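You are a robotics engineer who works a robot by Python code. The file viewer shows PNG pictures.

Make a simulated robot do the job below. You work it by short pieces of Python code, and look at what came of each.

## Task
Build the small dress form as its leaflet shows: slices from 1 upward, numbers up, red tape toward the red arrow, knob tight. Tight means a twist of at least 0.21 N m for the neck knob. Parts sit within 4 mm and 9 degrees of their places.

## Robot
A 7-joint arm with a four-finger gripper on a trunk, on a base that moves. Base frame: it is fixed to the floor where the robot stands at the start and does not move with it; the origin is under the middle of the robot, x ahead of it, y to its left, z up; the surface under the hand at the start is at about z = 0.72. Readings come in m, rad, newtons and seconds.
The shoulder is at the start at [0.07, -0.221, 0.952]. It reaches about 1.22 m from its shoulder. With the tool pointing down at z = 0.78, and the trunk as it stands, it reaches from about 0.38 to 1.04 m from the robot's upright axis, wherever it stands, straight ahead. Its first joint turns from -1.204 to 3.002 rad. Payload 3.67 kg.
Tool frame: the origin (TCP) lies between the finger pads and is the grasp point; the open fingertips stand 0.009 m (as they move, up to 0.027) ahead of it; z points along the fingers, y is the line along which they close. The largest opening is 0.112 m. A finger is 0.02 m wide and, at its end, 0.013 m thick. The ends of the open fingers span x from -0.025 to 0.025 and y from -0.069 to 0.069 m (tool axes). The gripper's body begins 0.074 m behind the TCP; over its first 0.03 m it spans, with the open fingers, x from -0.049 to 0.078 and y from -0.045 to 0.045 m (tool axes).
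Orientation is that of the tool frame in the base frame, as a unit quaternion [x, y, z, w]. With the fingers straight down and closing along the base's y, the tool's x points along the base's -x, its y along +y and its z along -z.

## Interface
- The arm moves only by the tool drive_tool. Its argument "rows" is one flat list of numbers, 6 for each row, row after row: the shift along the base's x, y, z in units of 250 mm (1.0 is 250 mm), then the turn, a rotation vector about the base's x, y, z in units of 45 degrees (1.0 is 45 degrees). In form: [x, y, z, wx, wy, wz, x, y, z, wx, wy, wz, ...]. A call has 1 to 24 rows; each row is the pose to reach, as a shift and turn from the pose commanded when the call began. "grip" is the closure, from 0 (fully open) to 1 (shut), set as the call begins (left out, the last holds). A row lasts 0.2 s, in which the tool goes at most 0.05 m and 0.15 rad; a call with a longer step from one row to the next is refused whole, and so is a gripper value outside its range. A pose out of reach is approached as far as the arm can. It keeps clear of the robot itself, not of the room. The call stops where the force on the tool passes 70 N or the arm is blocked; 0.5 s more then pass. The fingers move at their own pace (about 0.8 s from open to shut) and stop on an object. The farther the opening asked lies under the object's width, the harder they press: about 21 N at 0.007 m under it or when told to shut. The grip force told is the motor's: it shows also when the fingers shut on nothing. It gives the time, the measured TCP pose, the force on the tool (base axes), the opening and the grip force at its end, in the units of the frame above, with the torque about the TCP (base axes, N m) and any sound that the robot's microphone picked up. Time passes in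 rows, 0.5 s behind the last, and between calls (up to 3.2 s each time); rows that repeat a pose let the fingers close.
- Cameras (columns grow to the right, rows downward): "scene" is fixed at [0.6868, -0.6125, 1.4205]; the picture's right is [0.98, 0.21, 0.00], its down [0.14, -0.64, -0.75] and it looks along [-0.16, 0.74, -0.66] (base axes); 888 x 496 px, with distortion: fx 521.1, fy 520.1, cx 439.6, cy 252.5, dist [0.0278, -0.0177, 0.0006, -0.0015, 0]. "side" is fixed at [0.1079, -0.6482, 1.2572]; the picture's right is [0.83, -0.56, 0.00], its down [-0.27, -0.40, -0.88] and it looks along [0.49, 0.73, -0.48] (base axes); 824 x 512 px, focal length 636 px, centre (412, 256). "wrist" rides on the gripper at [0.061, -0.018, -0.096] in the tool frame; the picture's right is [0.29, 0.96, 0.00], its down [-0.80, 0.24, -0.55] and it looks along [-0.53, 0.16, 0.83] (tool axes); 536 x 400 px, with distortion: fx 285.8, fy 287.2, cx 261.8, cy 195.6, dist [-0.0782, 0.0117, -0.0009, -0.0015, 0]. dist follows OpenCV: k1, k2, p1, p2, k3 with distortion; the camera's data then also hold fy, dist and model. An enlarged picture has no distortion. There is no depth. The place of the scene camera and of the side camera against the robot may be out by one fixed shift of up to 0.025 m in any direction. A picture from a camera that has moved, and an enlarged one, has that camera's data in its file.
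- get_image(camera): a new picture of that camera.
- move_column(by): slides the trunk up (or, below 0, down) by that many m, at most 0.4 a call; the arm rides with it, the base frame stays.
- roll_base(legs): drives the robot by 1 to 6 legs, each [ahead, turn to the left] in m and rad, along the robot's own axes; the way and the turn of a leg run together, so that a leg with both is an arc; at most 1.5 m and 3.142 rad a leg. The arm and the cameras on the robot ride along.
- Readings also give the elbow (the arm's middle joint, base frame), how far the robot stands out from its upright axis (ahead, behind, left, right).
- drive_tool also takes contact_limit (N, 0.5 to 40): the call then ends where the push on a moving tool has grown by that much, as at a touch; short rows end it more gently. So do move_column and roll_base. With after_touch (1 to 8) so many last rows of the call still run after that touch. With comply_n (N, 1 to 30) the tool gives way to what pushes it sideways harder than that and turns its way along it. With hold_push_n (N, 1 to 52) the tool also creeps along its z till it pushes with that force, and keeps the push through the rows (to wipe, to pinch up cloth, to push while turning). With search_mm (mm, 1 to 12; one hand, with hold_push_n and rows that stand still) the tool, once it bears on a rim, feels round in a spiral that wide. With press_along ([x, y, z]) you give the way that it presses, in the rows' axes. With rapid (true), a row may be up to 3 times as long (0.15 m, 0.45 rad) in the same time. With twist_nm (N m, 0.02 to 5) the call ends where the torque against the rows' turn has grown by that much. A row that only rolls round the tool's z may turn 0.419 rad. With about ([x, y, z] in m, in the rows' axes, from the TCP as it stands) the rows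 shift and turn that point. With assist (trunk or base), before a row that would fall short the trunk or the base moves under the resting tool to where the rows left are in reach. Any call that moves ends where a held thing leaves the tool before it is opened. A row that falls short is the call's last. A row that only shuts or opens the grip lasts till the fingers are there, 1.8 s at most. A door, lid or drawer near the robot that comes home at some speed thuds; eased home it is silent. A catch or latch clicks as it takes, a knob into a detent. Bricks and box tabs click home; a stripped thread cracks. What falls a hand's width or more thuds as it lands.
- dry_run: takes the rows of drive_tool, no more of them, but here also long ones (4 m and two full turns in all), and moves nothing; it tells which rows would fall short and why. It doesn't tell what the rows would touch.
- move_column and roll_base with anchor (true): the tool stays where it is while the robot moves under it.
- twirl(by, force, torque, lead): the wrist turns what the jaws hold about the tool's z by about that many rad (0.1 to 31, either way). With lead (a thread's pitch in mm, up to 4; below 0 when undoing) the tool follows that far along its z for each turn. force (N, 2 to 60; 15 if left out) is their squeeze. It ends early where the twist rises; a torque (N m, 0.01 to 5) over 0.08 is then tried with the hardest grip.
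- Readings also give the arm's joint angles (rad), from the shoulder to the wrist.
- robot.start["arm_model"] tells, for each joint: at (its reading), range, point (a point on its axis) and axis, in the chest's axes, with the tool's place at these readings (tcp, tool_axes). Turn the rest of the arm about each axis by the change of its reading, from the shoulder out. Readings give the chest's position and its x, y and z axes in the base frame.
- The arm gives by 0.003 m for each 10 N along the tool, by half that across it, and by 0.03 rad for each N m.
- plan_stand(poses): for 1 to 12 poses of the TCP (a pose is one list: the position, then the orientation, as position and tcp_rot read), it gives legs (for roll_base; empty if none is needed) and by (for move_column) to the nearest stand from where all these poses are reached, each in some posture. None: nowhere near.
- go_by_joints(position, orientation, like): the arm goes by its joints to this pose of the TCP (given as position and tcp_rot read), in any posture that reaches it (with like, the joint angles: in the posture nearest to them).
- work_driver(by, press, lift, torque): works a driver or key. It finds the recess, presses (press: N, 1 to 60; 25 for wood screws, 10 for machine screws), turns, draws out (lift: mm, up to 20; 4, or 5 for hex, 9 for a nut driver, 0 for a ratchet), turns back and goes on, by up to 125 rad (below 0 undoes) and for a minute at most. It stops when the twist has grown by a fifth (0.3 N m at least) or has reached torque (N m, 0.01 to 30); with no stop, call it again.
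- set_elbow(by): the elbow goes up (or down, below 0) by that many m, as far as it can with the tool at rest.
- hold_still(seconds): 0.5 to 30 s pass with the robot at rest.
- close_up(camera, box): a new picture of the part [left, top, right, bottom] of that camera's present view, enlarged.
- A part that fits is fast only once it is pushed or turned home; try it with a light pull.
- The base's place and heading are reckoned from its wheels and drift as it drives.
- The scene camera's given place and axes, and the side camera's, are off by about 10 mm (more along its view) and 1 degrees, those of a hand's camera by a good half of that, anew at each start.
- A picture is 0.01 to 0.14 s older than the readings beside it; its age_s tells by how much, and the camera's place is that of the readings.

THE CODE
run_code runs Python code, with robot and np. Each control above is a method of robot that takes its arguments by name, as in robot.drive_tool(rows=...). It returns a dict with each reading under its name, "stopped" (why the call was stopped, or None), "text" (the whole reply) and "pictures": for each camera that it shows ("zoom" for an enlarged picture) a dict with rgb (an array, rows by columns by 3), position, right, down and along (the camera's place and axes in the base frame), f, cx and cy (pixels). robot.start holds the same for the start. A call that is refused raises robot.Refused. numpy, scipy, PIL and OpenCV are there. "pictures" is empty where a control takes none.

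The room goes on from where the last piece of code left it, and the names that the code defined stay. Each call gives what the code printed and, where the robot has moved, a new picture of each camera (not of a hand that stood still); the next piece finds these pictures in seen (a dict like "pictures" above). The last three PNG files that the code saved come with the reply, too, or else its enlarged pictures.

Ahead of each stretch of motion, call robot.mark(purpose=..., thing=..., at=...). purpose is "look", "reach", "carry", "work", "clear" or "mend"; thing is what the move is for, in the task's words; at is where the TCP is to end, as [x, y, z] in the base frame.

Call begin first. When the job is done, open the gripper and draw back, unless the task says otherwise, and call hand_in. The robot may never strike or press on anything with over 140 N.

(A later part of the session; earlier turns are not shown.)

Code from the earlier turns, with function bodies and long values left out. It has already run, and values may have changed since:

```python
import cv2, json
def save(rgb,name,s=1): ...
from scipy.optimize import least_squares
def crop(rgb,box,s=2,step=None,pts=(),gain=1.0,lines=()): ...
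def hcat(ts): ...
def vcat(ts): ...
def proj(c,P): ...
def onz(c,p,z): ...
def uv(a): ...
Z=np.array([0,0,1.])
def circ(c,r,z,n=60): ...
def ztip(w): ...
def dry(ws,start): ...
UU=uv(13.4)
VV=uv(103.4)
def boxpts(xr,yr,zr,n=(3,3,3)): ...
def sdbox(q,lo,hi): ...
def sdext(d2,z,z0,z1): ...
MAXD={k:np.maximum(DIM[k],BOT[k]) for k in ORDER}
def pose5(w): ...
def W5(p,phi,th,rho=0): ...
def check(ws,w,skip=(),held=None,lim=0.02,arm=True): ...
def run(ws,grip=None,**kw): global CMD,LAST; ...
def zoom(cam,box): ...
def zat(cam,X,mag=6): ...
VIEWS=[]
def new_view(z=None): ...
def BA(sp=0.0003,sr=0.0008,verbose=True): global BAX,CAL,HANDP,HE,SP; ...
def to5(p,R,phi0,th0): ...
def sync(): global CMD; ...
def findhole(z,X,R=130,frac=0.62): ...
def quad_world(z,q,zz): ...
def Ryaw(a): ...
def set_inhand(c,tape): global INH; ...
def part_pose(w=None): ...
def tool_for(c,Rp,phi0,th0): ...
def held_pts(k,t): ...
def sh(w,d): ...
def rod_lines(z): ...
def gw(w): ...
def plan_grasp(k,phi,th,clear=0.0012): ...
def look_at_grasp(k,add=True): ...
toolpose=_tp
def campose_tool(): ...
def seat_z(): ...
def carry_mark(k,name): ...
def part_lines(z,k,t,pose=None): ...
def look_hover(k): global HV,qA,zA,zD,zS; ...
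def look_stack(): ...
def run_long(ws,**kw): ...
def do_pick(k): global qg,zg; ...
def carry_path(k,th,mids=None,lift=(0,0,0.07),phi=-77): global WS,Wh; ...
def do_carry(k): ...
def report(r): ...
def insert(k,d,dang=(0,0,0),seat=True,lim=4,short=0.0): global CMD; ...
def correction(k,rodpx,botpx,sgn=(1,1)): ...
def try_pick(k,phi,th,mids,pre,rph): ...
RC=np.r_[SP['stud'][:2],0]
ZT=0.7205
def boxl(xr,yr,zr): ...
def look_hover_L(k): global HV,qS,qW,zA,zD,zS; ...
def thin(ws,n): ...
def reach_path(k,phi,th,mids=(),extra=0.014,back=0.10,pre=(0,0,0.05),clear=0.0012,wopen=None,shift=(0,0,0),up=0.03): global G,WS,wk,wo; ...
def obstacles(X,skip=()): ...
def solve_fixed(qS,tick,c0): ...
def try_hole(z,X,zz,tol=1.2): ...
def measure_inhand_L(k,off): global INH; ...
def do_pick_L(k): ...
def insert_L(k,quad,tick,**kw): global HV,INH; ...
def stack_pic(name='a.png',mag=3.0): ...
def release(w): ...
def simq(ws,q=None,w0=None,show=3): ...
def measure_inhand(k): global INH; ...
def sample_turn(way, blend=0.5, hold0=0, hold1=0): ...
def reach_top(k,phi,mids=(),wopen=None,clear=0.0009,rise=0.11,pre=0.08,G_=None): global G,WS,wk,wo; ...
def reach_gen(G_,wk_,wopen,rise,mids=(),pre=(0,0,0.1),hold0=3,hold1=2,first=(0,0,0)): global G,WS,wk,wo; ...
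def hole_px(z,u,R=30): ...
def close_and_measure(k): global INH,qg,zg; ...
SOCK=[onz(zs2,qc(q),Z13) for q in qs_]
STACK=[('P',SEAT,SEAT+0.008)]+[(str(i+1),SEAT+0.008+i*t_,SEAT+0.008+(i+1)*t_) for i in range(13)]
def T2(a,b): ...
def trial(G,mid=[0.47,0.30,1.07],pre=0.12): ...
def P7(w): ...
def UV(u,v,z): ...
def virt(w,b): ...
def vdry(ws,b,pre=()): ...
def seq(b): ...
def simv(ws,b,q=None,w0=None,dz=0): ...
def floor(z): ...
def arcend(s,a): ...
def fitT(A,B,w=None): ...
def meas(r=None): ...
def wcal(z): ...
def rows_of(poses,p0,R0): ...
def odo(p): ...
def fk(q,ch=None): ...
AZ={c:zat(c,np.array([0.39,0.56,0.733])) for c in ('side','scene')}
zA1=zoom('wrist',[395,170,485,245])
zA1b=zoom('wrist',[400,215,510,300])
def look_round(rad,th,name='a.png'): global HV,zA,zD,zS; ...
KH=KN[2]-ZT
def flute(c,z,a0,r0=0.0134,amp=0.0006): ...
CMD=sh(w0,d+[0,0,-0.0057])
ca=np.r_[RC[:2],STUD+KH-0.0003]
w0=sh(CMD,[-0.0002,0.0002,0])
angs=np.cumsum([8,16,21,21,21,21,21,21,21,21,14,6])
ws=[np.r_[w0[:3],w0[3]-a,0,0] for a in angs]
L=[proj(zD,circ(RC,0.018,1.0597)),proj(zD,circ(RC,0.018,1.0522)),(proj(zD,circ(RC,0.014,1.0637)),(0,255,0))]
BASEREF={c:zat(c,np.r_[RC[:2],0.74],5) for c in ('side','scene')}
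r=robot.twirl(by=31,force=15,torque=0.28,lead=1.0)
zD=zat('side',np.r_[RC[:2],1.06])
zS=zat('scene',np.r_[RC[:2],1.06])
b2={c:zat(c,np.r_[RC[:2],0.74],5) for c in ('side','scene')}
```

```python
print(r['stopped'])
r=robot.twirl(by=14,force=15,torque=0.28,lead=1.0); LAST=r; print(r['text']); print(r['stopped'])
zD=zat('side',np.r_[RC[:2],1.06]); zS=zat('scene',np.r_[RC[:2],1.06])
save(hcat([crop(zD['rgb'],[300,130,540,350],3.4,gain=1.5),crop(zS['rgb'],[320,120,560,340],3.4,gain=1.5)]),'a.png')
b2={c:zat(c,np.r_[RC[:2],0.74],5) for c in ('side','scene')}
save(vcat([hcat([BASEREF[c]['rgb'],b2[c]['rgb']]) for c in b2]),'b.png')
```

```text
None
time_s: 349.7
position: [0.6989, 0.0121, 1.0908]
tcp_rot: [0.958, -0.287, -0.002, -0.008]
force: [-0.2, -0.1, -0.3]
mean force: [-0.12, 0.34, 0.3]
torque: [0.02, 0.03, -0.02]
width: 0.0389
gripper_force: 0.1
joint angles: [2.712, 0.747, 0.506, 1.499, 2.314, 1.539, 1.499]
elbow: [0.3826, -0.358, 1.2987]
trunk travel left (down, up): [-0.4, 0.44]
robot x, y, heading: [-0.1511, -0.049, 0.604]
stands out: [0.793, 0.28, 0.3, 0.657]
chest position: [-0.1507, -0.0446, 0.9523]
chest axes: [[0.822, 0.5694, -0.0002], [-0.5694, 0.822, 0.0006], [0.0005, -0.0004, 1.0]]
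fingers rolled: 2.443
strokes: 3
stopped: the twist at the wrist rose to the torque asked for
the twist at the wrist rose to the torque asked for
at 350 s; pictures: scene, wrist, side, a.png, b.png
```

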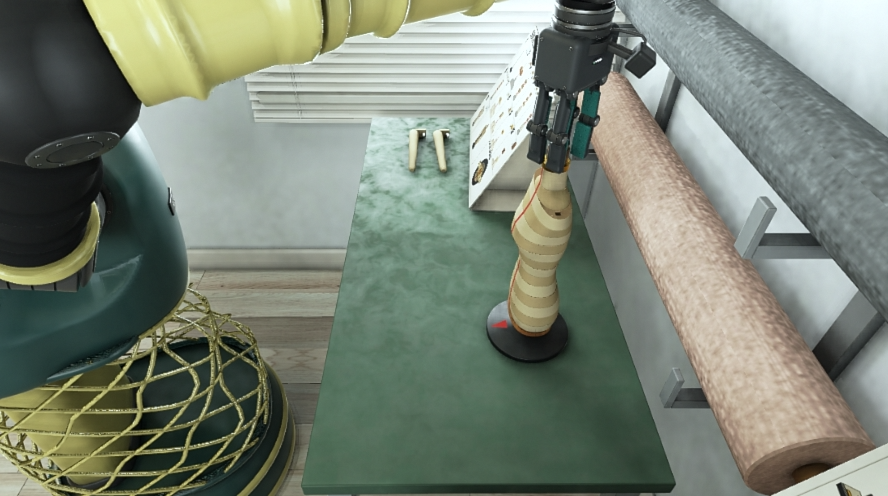

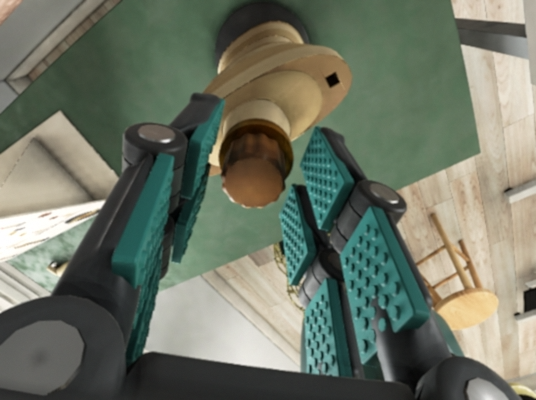

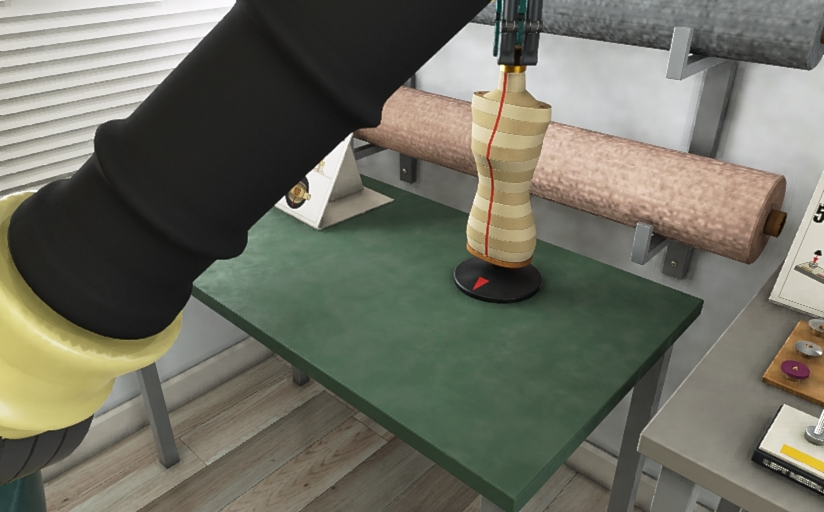

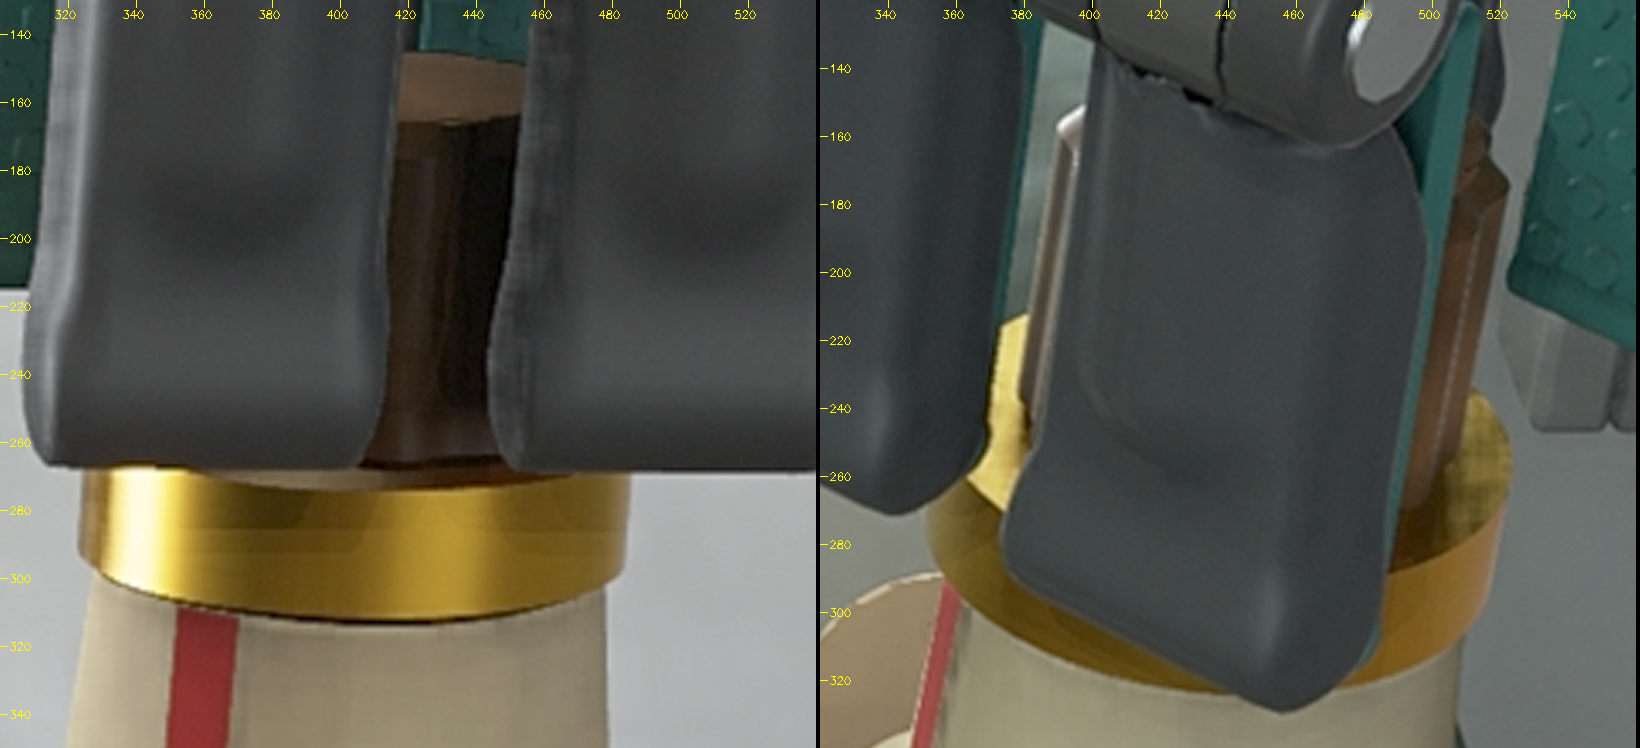

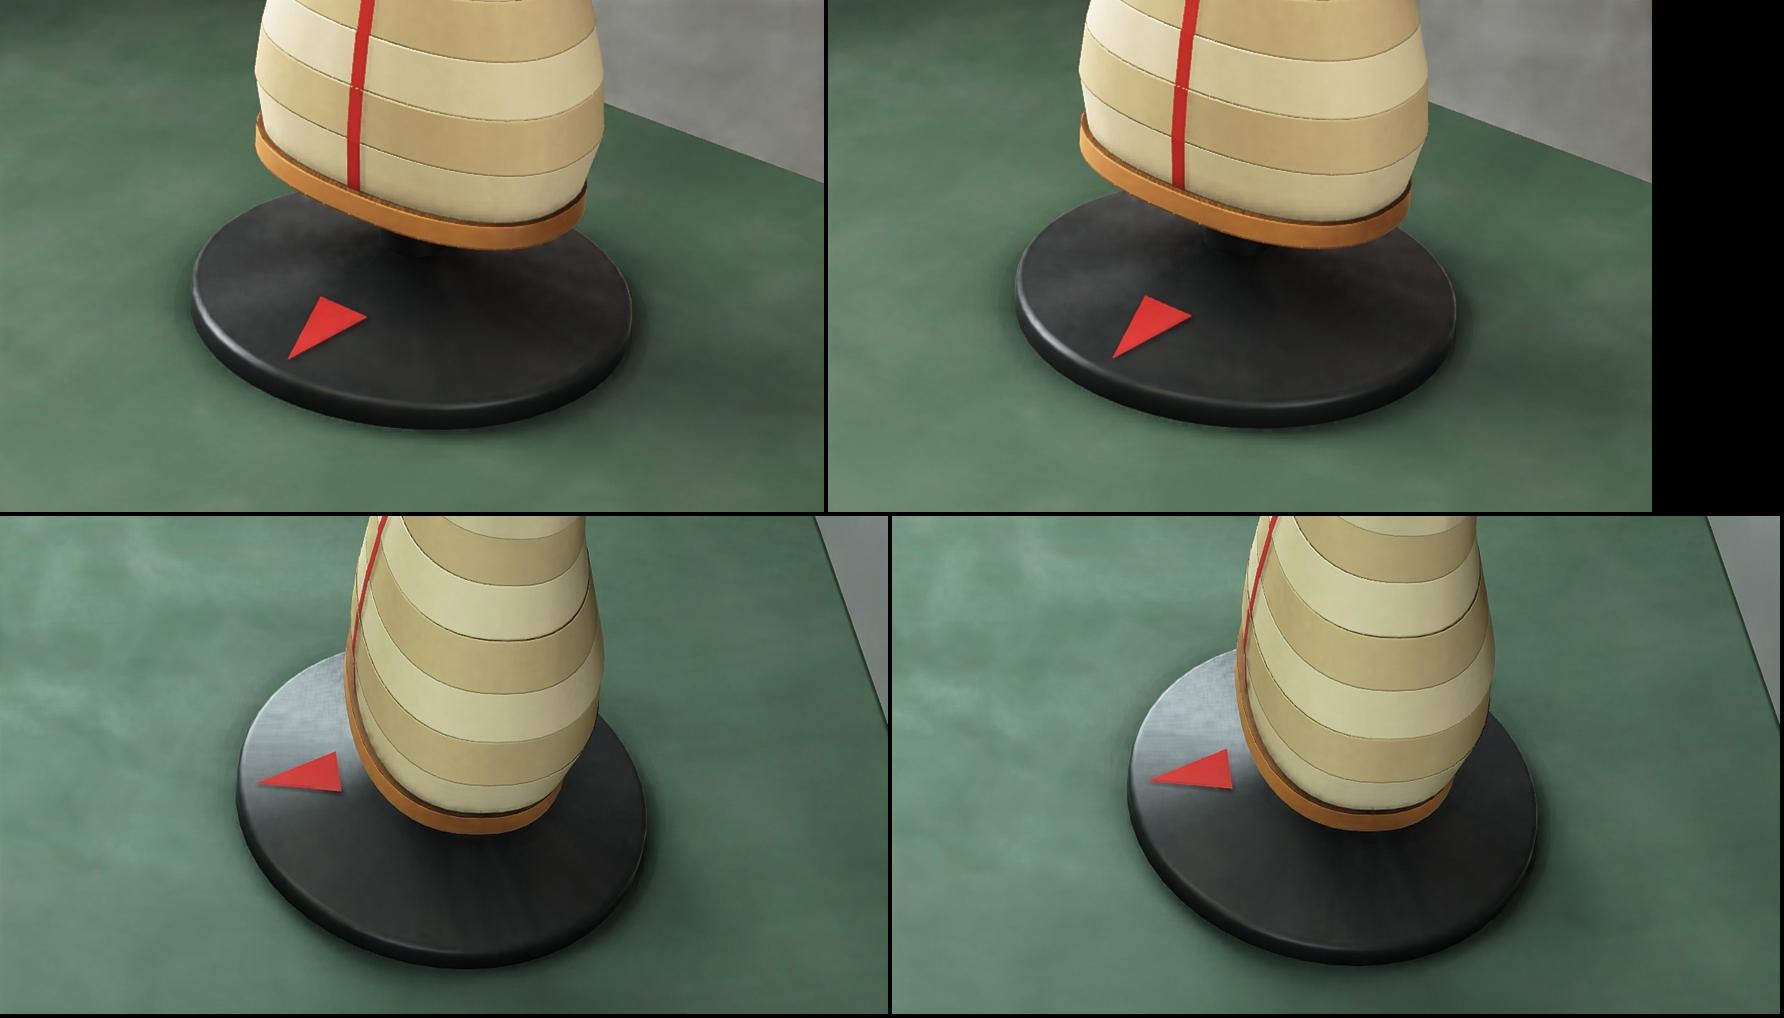

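```python
CMD[3]=-213; sync()
def shift_px(a,b,box):
    x0,y0,x1,y1=box; g=lambda z:cv2.cvtColor(z['rgb'],cv2.COLOR_RGB2GRAY).astype(np.float32)
    t=g(a)[y0:y1,x0:x1]; s=g(b)[y0-15:y1+15,x0-15:x1+15]; m=cv2.matchTemplate(s,t,cv2.TM_CCOEFF_NORMED); j,i=np.unravel_index(m.argmax(),m.shape)
    f=lambda l,c,r_:0.5*(l-r_)/(l-2*c+r_); return np.array([i-15+f(*m[j,i-1:i+2]),j-15+f(*m[j-1:j+2,i])]),m.max()
for nm,bs,bc,z in [('arrow',(280,285,380,370),(250,225,350,290),0.738),('rim',(520,300,650,440),(500,350,660,465),0.73),('tape',(325,20,400,215),(340,20,400,260),0.8)]:
    rays0=[];rays1=[]
    for c,bx in (('side',bs),('scene',bc)):
        dpx,sc=shift_px(BASEREF[c],b2[c],bx); u=np.array([(bx[0]+bx[2])/2,(bx[1]+bx[3])/2])
        print(nm,c,np.round(dpx,2),'%.2f'%sc,np.round((onz(b2[c],u+dpx,z)-onz(BASEREF[c],u,z))*1000,2))
save(AZ['side']['rgb'],'a.png',2); save(crop(AZ['scene']['rgb'],[280,60,640,420],3,gain=1.2),'b.png')
```

```text
sync v66 [   0.7007   -0.0013    1.0902 -213.8402   -0.4592   -0.8903] d [-0.36  1.31 -5.4  -0.84 -0.46 -0.89]
arrow side [-3.42 -1.22] 0.99 [-0.41  1.14  0.  ]
arrow scene [-0.76 -2.72] 0.99 [-0.42  1.14  0.  ]
rim side [-4.14 -1.4 ] 1.00 [-0.49  1.29  0.  ]
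rim scene [-1.4  -3.36] 1.00 [-0.53  1.27  0.  ]
tape side [-3.29 -0.93] 0.99 [-0.43  1.03  0.  ]
tape scene [-0.87 -3.27] 0.97 [-0.45  1.38  0.  ]
at 350 s; pictures: a.png, b.png
```

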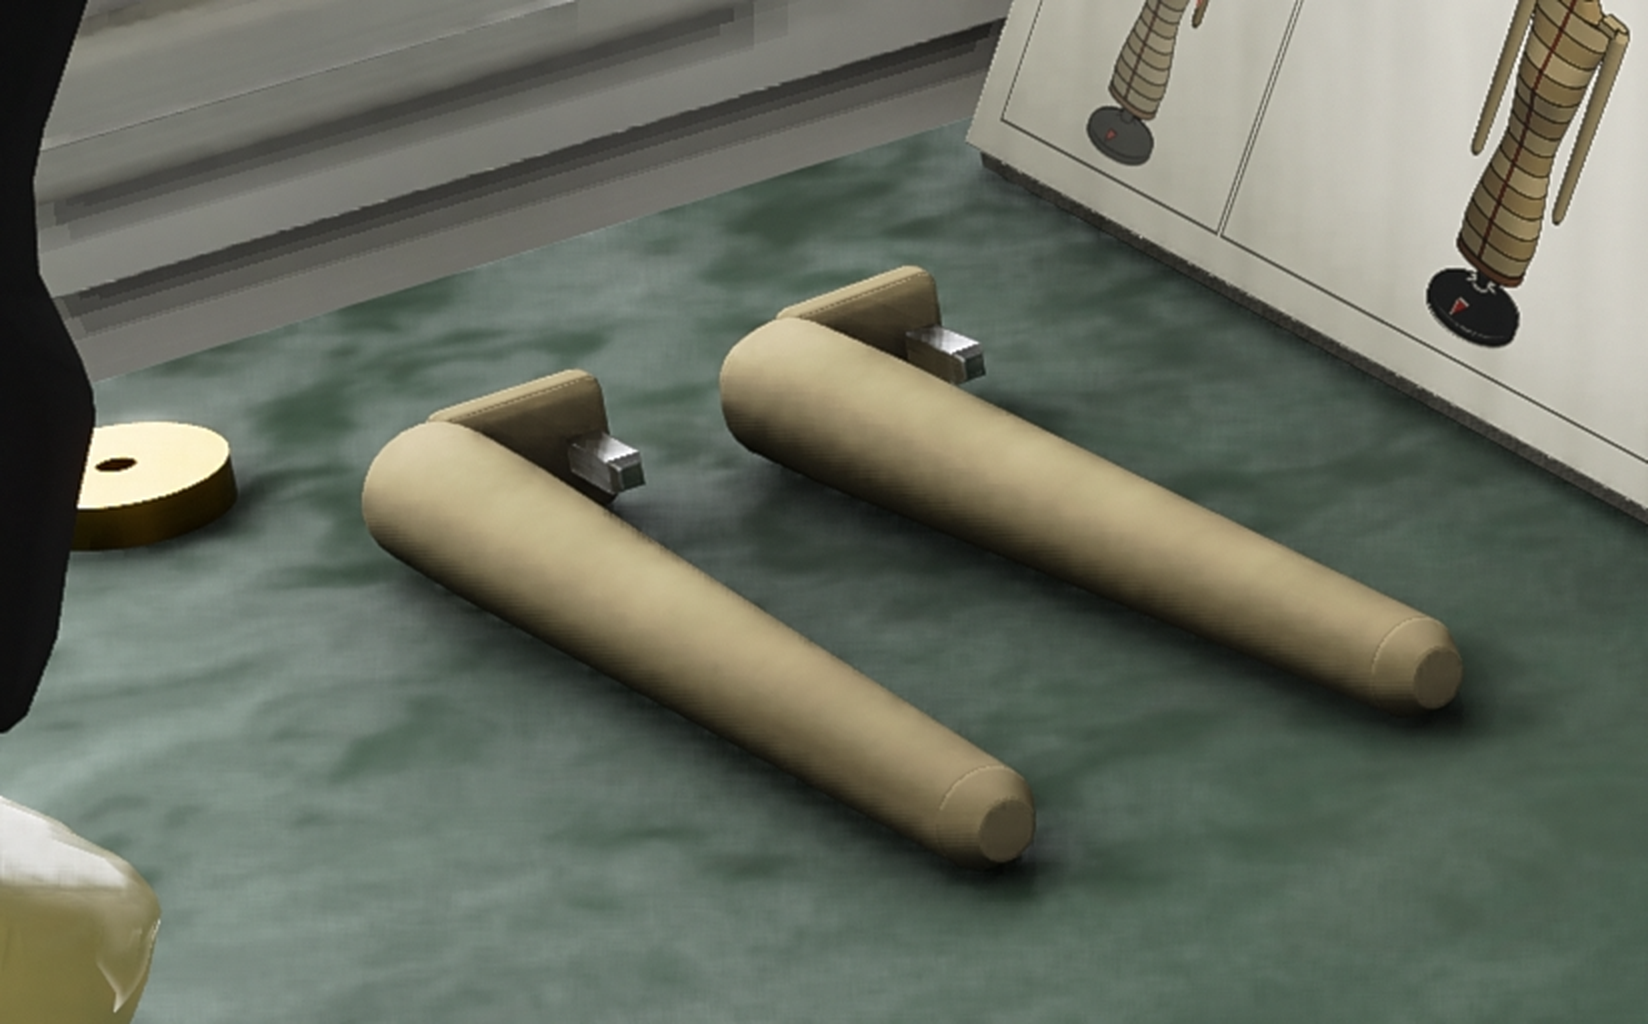

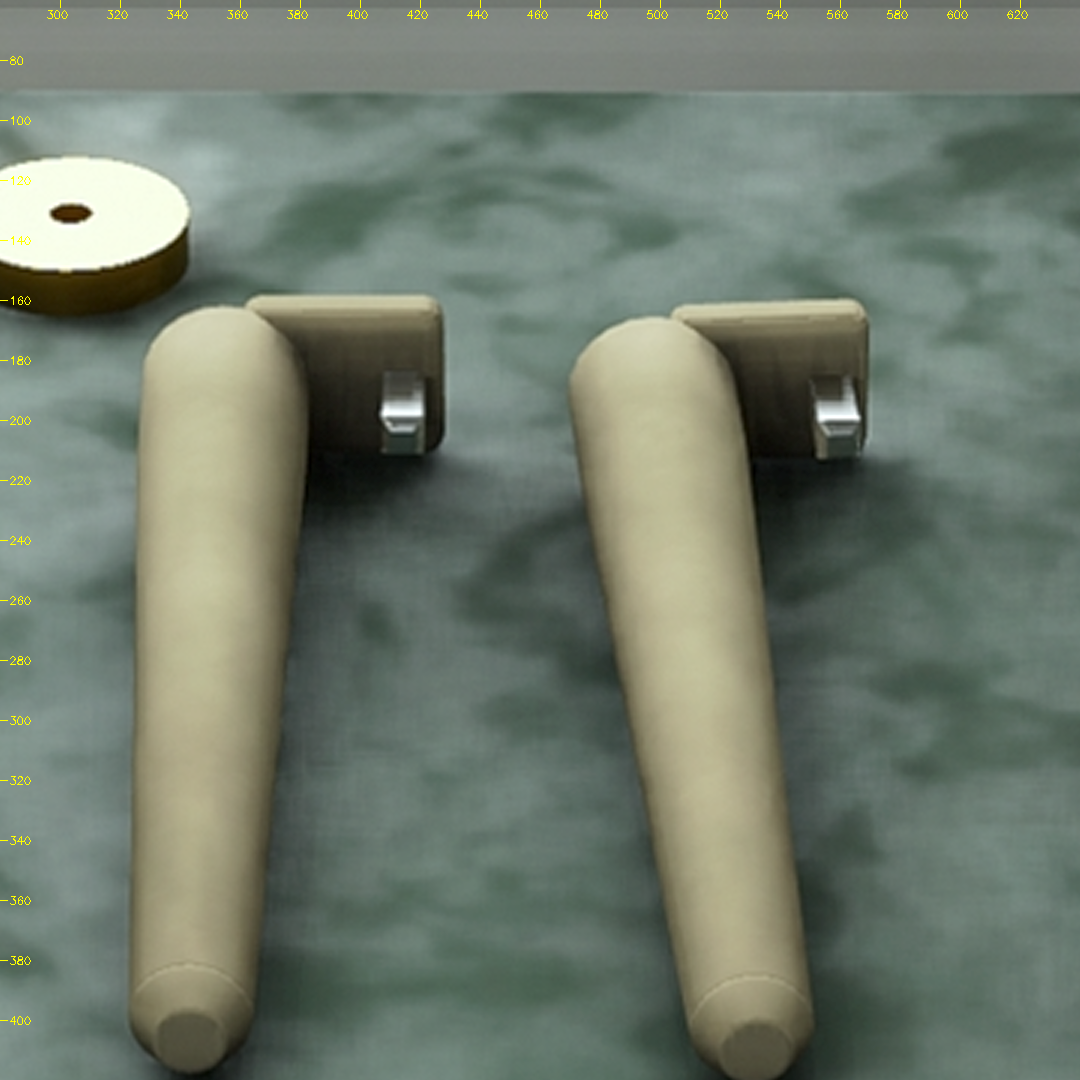

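```python
if 'RC0' not in globals():
    RC0=np.array(RC).copy(); SOCK0=[s.copy() for s in SOCK]
dS=np.array([-0.00046,0.0012,0]); RC=RC0+dS[:len(RC0)]; SOCK=[s+dS for s in SOCK0]
ru,rv=RC[:2]@UU[:2],RC[:2]@VV[:2]
if STACK[-1][0]!='K': STACK.append(('K',1.0599,1.082)); MAXD['K']=np.array([14,14,14])
OBS=[(0,'side','tip',(502.5,415.5)),(0,'side','peg',(315.5,237.5)),(0,'side','bl',(286,222.5)),(0,'side','br',(303,216)),
(1,'side','tip',(719,338.5)),(1,'side','peg',(487,183)),(1,'side','bl',(454,167.5)),(1,'side','br',(469.5,162)),
(0,'scene','tip',(343,407.3)),(0,'scene','peg',(414,206.7)),(0,'scene','bl',(408.3,183.7)),(0,'scene','br',(421.7,183.7)),
(1,'scene','tip',(531.7,410.7)),(1,'scene','peg',(560,207.7)),(1,'scene','bl',(550.7,186)),(1,'scene','br',(564.3,185.7)),
(1,'w','top',(139.5,163.5))]
CAMS=dict(AZ); CAMS['w']=zA1b
def armframe(x,y,z,yaw,pitch,roll):
    a=uv(yaw)*np.cos(np.radians(pitch))+Z*np.sin(np.radians(pitch)); p=uv(yaw-90); n=np.cross(p,a)
    p,n=p*np.cos(np.radians(roll))+n*np.sin(np.radians(roll)),n*np.cos(np.radians(roll))-p*np.sin(np.radians(roll))
    return np.array([x,y,z]),np.array([p,a,n]).T
def feats(D,Lp,L,Ht): return dict(tip=[0,-L,0],peg=[D,-Lp,0],bl=[D-0.003,0,0.003],br=[D+0.003,0,0.003],top=[0,Ht,0])
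def rad_at(a,AD): return np.interp(a,[-AD['L'],-AD['L']+0.007,AD['a1'],AD['Ht']],[0.0045,AD['r0'],AD['r1'],0.0075])
def sil(cam,O,F,AD,aa):
    # left and right outline of the tapered body
    out=[]
    for s in (1,-1):
        P=[]
        for a in aa:
            c=O+F[:,1]*a; e=np.cross(F[:,1],c-cam['t']); e/=np.linalg.norm(e); P.append(c+s*e*rad_at(a,AD))
        out.append(proj(cam,np.array(P)))
    return out
SILS=[(0,'scene',[(327.3,190),(325.2,260),(324.2,330),(323.7,390)],[(382.3,205),(378.3,260),(371.5,330),(365.7,390)]),(1,'scene',[(470.3,190),(482.7,260),(496,330),(508,390)],[(528,200),(535.3,260),(543.3,330),(550,390)])]
def segd(L,q):
    d=L[-1]-L[0]; d/=np.linalg.norm(d); return (q[0]-L[0][0])*d[1]-(q[1]-L[0][1])*d[0]
def unpack(x):
    AD=dict(D=x[8],Lp=x[9],L=x[10],Ht=x[11],r0=x[12],r1=x[13],a1=-0.001)
    pitch=np.degrees((x[13]-x[12])/(x[10]-0.008))
    return AD,[armframe(x[4*i],x[4*i+1],ZT+x[13]+x[14],x[4*i+2],pitch,x[4*i+3]) for i in (0,1)]
def resid(x):
    AD,FR=unpack(x); Fe=feats(AD['D'],AD['Lp'],AD['L'],AD['Ht']); e=[]
    for i,c,k,px in OBS: e+=list((proj(CAMS[c],FR[i][0]+FR[i][1]@Fe[k])[0]-px)*(0.15 if c=='w' else 1))
    for i,c,A,B in SILS:
        s=sil(CAMS[c],*FR[i],AD,[-0.002,-AD['L']+0.008]); s=sorted(s,key=lambda L:L[0][0])
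        e+=[segd(s[0],q) for q in A]+[segd(s[1],q) for q in B]
    return np.r_[e,x[14]/0.001,x[3]/2,x[7]/2]
s=least_squares(resid,[0.338,0.603,103.3,0,0.40,0.615,107.5,0,0.028,0.015,0.171,0.008,0.0085,0.0123,0],x_scale=[.001,.001,1,1]*2+[.001]*7)
AD,FR=unpack(s.x); print(np.round(s.x,4)); print({k:round(v*1000,2) for k,v in AD.items()}); print(np.round(s.fun,1))
def arm_lines(cam,O,F,AD=AD):
    W=lambda P:proj(cam,np.array(P)@F.T+O); D,Lp=AD['D'],AD['Lp']; L=sil(cam,O,F,AD,[AD['Ht'],AD['a1'],-AD['L']+0.007,-AD['L']])
    sq=lambda h,a:[[D+h,a,h],[D+h,a,-h],[D-h,a,-h],[D-h,a,h],[D+h,a,h]]
    L+=[W(sq(0.003,0)),W(sq(0.003,-Lp+0.002)),W(sq(0.002,-Lp))]
    t=np.linspace(0,2*np.pi,40); L+=[W(np.c_[r_*np.cos(t),0*t+a,r_*np.sin(t)]) for r_,a in ((0.0045,-AD['L']),(0.0075,AD['Ht']),(AD['r1'],AD['a1']))]
    L+=[W([[0.005,a,0.012],[D+0.007,a,0.012],[D+0.007,a,-0.012],[0.005,a,-0.012]]) for a in (0,0.006)]
    return L
save(crop(AZ['side']['rgb'],[160,110,760,450],2.5,lines=arm_lines(AZ['side'],*FR[0])+arm_lines(AZ['side'],*FR[1])),'a.png')
save(hcat([crop(AZ['scene']['rgb'],[310,140,590,430],3,lines=arm_lines(AZ['scene'],*FR[0])+arm_lines(AZ['scene'],*FR[1])),vcat([crop(z['rgb'],[0,0,536,400],1.1,lines=arm_lines(z,*FR[1])) for z in (zA1,zA1b)])]),'b.png')
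```

```text
[  0.3398   0.6022 103.0233   0.1395   0.4023   0.6138 107.4601   0.2719   0.0263   0.0133   0.1702   0.0092   0.0084   0.0125  -0.0006]
{'D': np.float64(26.28), 'Lp': np.float64(13.33), 'L': np.float64(170.15), 'Ht': np.float64(9.17), 'r0': np.float64(8.42), 'r1': np.float64(12.54), 'a1': -1.0}
[ 0.6 -0.3  0.1  0.3 -0.7 -1.9 -1.4 -0.7 -0.5  0.1 -0.3 -0.4  0.6 -0.3 -0.3 -0.2  0.   0.1  0.5  0.3 -0.1  1.8 -0.   1.8  0.6 -0.   0.5  0.2  0.3  0.7  0.1
  0.4  0.9  0.2 -0.5 -0.9 -0.3  0.6 -0.8  0.5  0.5  0.5  1.2  0.1 -0.1  0.4  0.1  0.3  0.  -0.4 -0.6  0.1  0.1]
at 350 s; pictures: a.png, b.png
```

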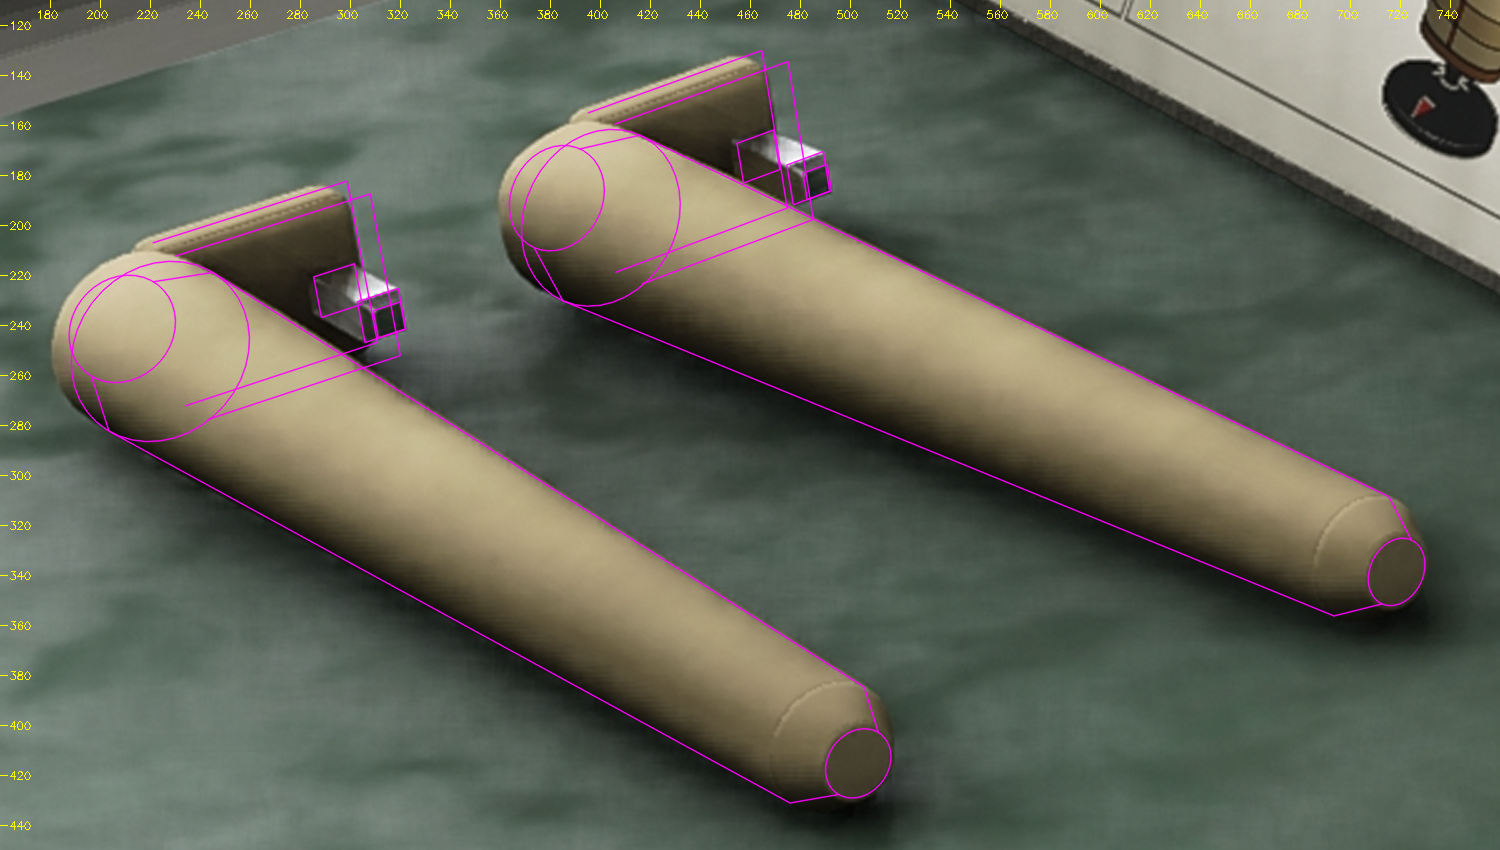

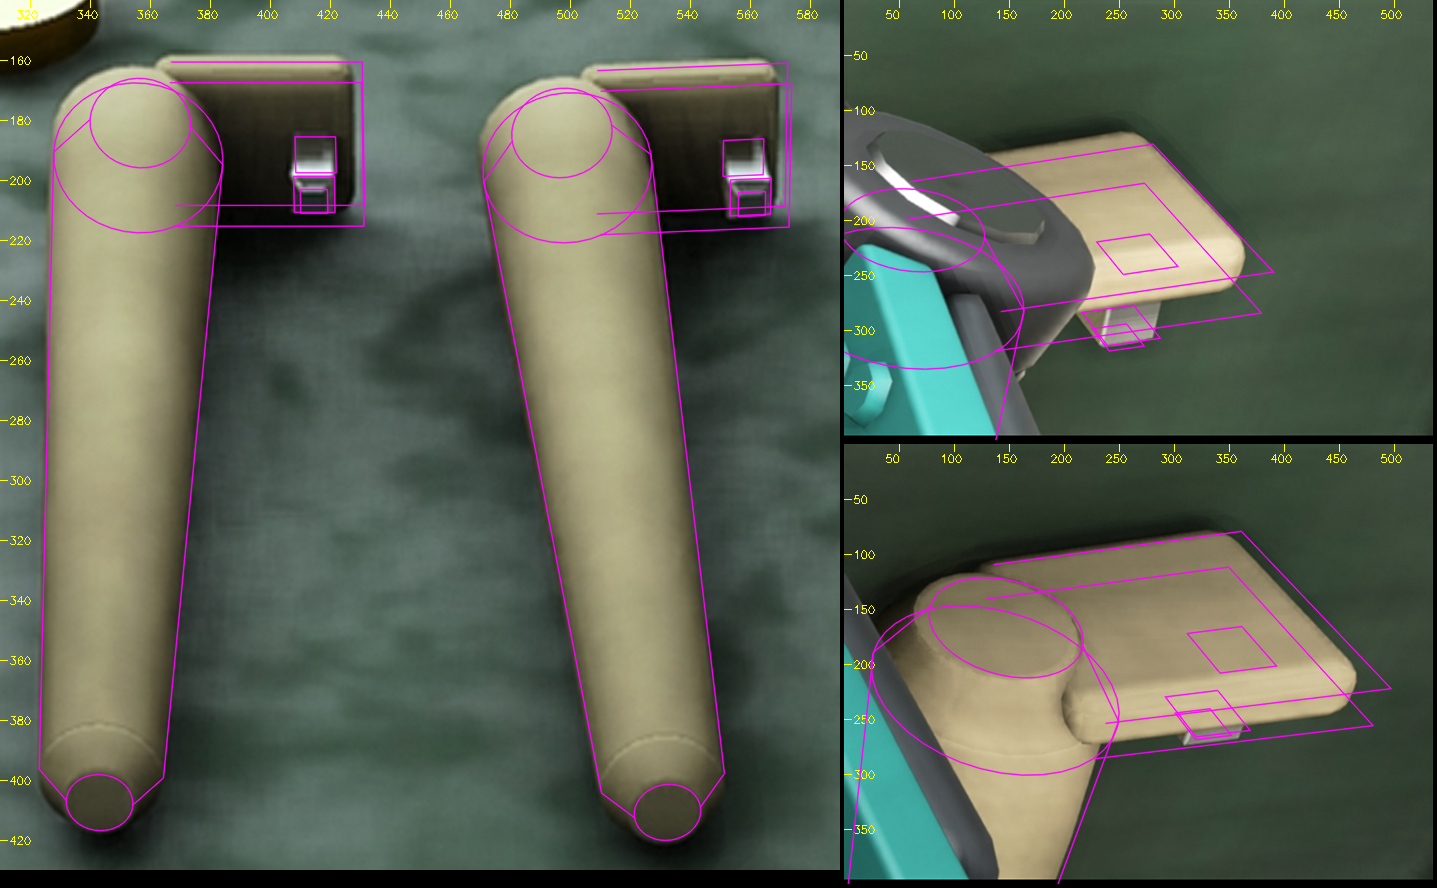

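```python
if AD['Lp']<0.014:
    FR=[(O+F[:,1]*0.0016,F) for O,F in FR]
    AD=dict(D=0.0263,Lp=AD['Lp']+0.0016,L=AD['L']+0.0016,Ht=0.0076,r0=0.0084,r1=0.0126,a1=0.001)
print(AD)
HG=0.113; wkA=2*rad_at(-(HG-0.025),AD); print(wkA)
def arm_grasp(i):
    O,F=FR[i]; c=O-F[:,1]*HG; yaw=np.degrees(np.arctan2(F[1,1],F[0,1]))
    return W5([c[0],c[1],ZT+0.0015+ztip(wkA)],yaw-180,0)
def arm_pts(O,F):
    t=np.linspace(0,2*np.pi,13)[:-1]; P=[np.c_[rad_at(a,AD)*np.cos(t),0*t+a,rad_at(a,AD)*np.sin(t)] for a in np.r_[np.linspace(-AD['L'],0,19),AD['Ht']]]
    P+=[boxpts((0.005,AD['D']+0.0062),(0,0.006),(-0.012,0.012),(4,2,3)),boxpts((AD['D']-0.003,AD['D']+0.003),(-AD['Lp'],0),(-0.003,0.003),(2,3,2))]
    return np.vstack(P)@F.T+O
def sd_arm(X,O,F):
    q=(X-O)@F; d1=sdext(np.hypot(q[:,0],q[:,2])-rad_at(q[:,1],AD),q[:,1],-AD['L'],AD['Ht'])
    return np.minimum(d1,sdbox(q,(0.005,-0.0,-0.012),(AD['D']+0.0062,0.006,0.012)))
ARMS={0:FR[0],1:FR[1]}
if '_obst2' not in globals(): _obst2=obstacles
def obstacles(X,skip=()):
    o=_obst2(X,skip); o['blinds']=0.70-X@VV
    for i,f in ARMS.items():
        if 'arm%d'%i not in skip: o['arm%d'%i]=sd_arm(X,*f)
    return o
G=arm_grasp(1); wo=0.039; Pre=sh(G,[0,0,0.05]); print(G)
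way=[CMD,sh(CMD,[0,0,0.05]),W5([0.47,0.38,1.07],0,0),Pre]
WS=sample_turn(way,blend=[(0.5,0.2),(0.6,0.75)],hold0=2,hold1=0)
check(list(WS)+[G],wo,lim=0.06); simq(WS); print(dry(list(WS)+[G],pose5(CMD))[:300]); print(np.round(WS[:5],3))
```

```text
{'D': 0.0263, 'Lp': np.float64(0.014926536099194896), 'L': np.float64(0.1717516720272657), 'Ht': 0.0076, 'r0': 0.0084, 'r1': 0.0126, 'a1': 0.001}
0.020689638259111968
[  0.4358   0.5076   0.7484 -72.5399   0.       0.    ]
rows 21 | table 1mm(finger@21.0), stack K 4mm(finger@0.2), stack W 7mm(finger@0.2), arm1 9mm(finger@21.0), rod 12mm(finger@0.2), stack N 17mm(finger@0.2), leaflet 22mm(finger@20.8), arm0 28mm(finger@21.0), stack S 42mm(finger@0.2), stack 13 56mm(finger@0.2) | q [ 1.9   0.15  1.12  1.41  1.98  1.26 -0.16]
3 [2.7 0.7 0.6 1.5 2.3 1.6 1.5] 0.000 [ 0.38 -0.34  1.31]
6 [2.6 0.6 0.8 1.5 2.3 1.6 1.2] 0.000 [ 0.4  -0.28  1.31]
9 [2.5 0.5 0.9 1.5 2.3 1.5 1. ] 0.000 [ 0.42 -0.2   1.3 ]
12 [2.3 0.4 1.1 1.5 2.3 1.5 0.7] 0.000 [ 0.43 -0.12  1.27]
15 [2.1 0.3 1.1 1.5 2.2 1.4 0.4] 0.000 [ 0.45 -0.03  1.22]
18 [ 2.   0.2  1.1  1.4  2.   1.3 -0. ] 0.000 [0.46 0.03 1.15]
every row is in reach
[[   0.701   -0.001    1.105 -213.84    -0.459   -0.89 ]
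 [   0.694    0.01     1.128 -213.84    -0.459   -0.89 ]
 [   0.672    0.046    1.13  -209.597   -0.445   -0.864]
 [   0.65     0.082    1.125 -201.11    -0.418   -0.81 ]
 [   0.628    0.118    1.118 -192.624   -0.39    -0.757]]
at 350 s; pictures: scene, wrist, side
```

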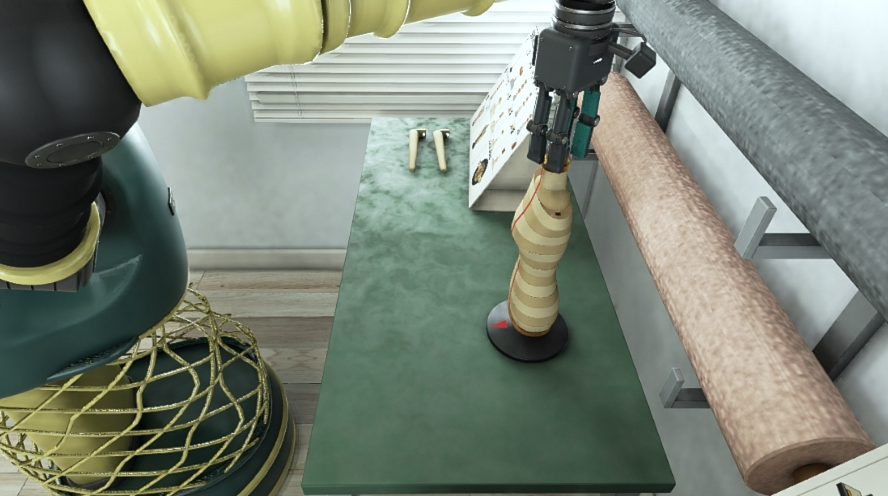

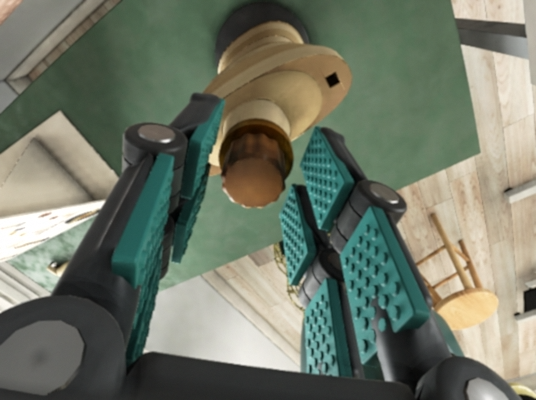

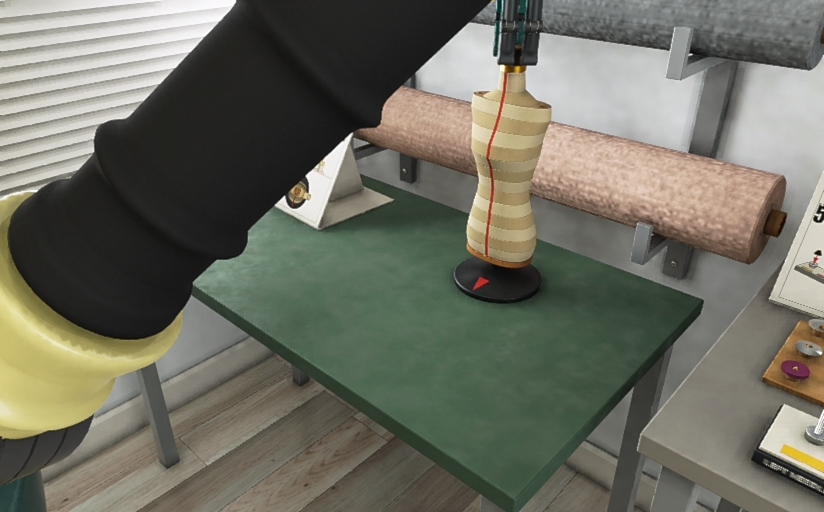

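```python
way=[CMD,sh(CMD,[0,0,0.062]),W5([0.47,0.38,1.07],0,0),Pre]
WS=sample_turn(way,blend=[(0.4,0.15),(0.6,0.75)],hold0=2,hold1=0)
print(np.round(WS[:3],3)); assert check(WS,wo,lim=0.03)>0.003
robot.mark(purpose='reach',thing='arm',at=odo(G))
r=run_long(WS)
vA=new_view(); p,R=toolpose(VIEWS[vA]); print(np.round((p-CMD[:3])*1000,1),np.round(to5(p,R,CMD[3],0)[3:]-CMD[3:],2),np.round(to5(*meas(),CMD[3],0)[3:]-CMD[3:],2))
zP=zoom('wrist',[100,0,420,330])
save(crop(zP['rgb'],[0,0,536,400],2.6,lines=arm_lines(zP,*FR[1])+arm_lines(zP,*FR[0])),'a.png')
```

```text
[[   0.701   -0.001    1.105 -213.84    -0.459   -0.89 ]
 [   0.699    0.001    1.136 -213.84    -0.459   -0.89 ]
 [   0.678    0.036    1.143 -209.597   -0.445   -0.864]]
rows 20 | stack K 4mm(finger@0.2), stack W 7mm(finger@0.2), rod 12mm(finger@0.2), stack N 17mm(finger@0.2) | q [ 1.95  0.16  1.15  1.4   2.02  1.31 -0.18]
t 354.8 stop None dpos [0.9 0.5 0.6] drot 0.3 F [-0.3, 0.5, 0.3] w 0.0389 gf 0.1 q [ 2.   0.1  1.1  1.4  2.1  1.3 -0.2] ch 0.952
[ 0.  -0.3  1.5] [-0.16  0.1   0.14] [-0.2   0.16  0.03]
at 355 s; pictures: scene, wrist, side, a.png
```

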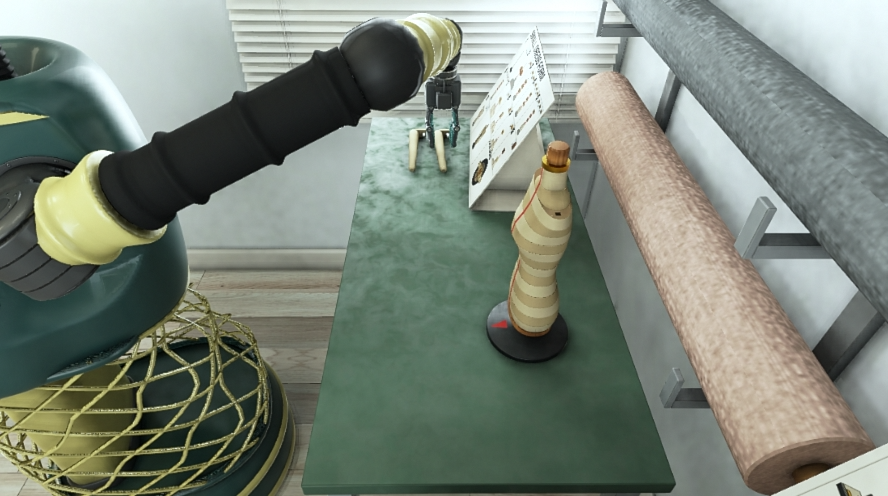

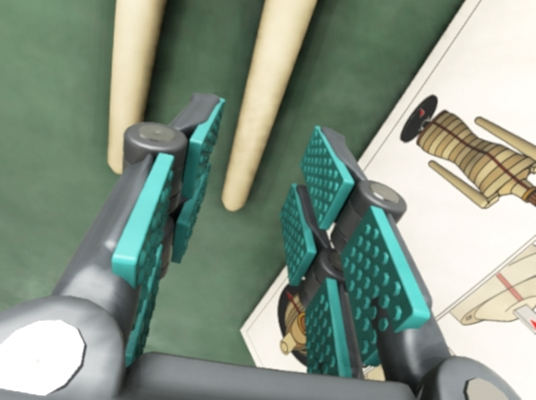

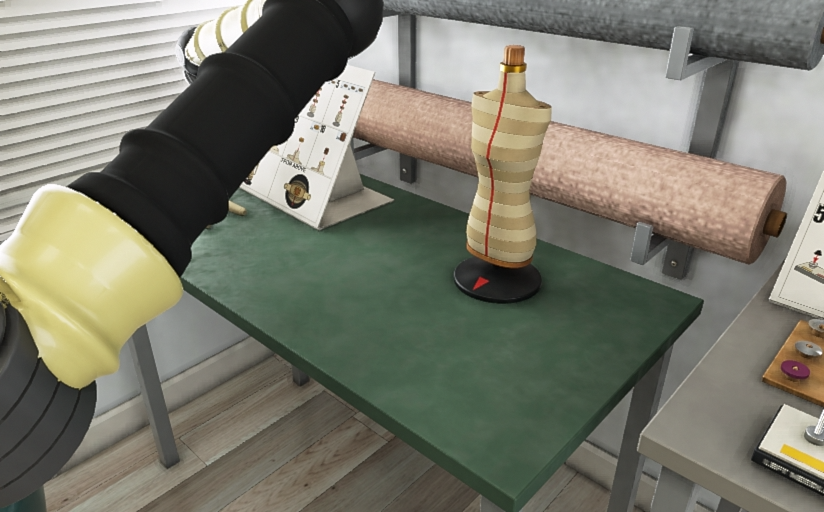

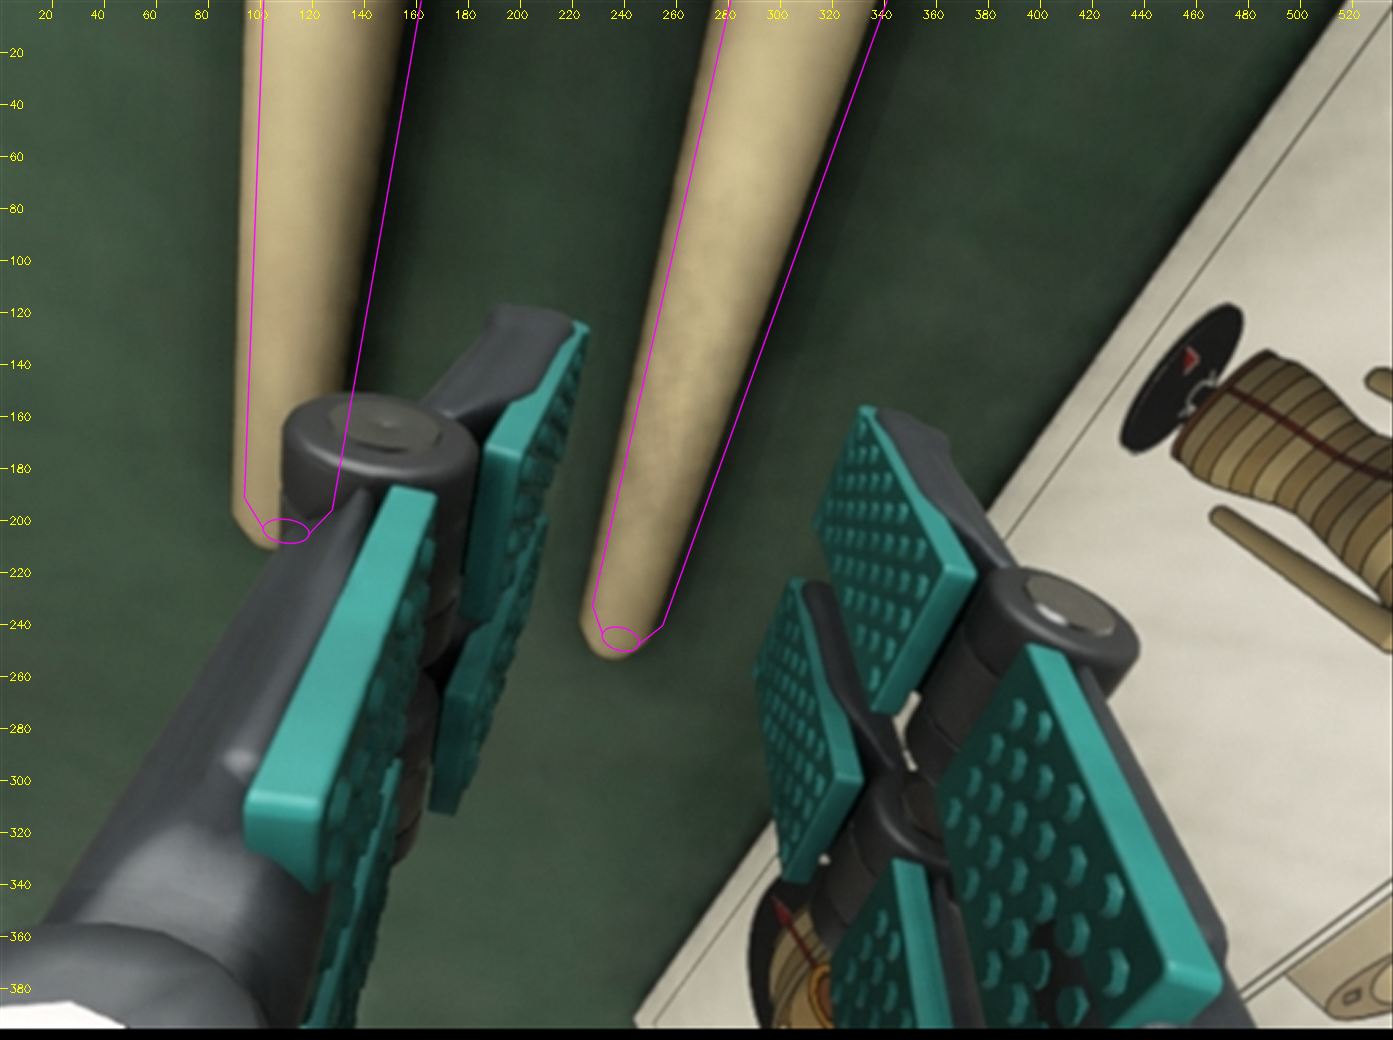

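```python
from scipy.ndimage import map_coordinates,gaussian_filter
def edge_pts(z,O,F,aa,span=18):
    im=z['rgb'].astype(float); ch=gaussian_filter((im[...,0]-0.85*im[...,1])/(im[...,0]+im[...,1]+20),0.8); S=sil(z,O,F,AD,aa); out=[]
    for k in (0,1):
        for j in range(len(aa)):
            n=S[k][j]-S[1-k][j]; n/=np.linalg.norm(n); t=np.arange(-span,span,0.25); P=S[k][j]+t[:,None]*n
            if P.min()<2 or P[:,0].max()>im.shape[1]-3 or P[:,1].max()>im.shape[0]-7: continue
            g=np.gradient(map_coordinates(ch,[P[:,1],P[:,0]],order=1)); out.append((k,P[g.argmin()]))
    return out
def fit_lying(z,O,F,E,tip=None):
    def pose(x): return O+F[:,0]*x[0]+uv(np.degrees(np.arctan2(F[1,1],F[0,1])))*x[2],Ryaw(x[1])@F
    def res(x):
        o,f=pose(x); S=sil(z,o,f,AD,[-0.002,-AD['L']+0.008]); e=[segd(S[k],q) for k,q in E]
        if tip is not None:
            d=S[0][1]-S[0][0]; d/=np.linalg.norm(d); e.append(3*(proj(z,o+f@[0,-AD['L'],0.0045])[0]-tip)@d)
        else: e.append(x[2]*1000)
        return np.array(e)
    s=least_squares(res,[0,0,0],x_scale=[.001,1,.001],loss='soft_l1',f_scale=1); print('fit',np.round(s.x*[1000,1,1000],2),np.round(s.fun,1)); return pose(s.x)
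zP2=zoom('wrist',[170,0,370,220])
E=edge_pts(zP2,*FR[1],np.linspace(-0.06,-0.16,14))
O1,F1=fit_lying(zP2,*FR[1],E)
save(crop(zP2['rgb'],[100,0,440,400],2.6,lines=arm_lines(zP2,O1,F1),pts=[q for k,q in E],gain=1.3),'a.png')
```

```text
fit [ -2.15   0.1  -15.91] [ -1.   -0.8  -0.6  -0.6  -0.6  -0.6  -0.6  -0.1  -0.3  -0.5  -0.5  -0.2  -0.3  -0.    1.2   1.2   0.5   0.8   0.6   0.5   0.6   0.2   0.3   0.4   0.2   0.6
   0.3   0.1 -15.9]
at 355 s; pictures: a.png
```

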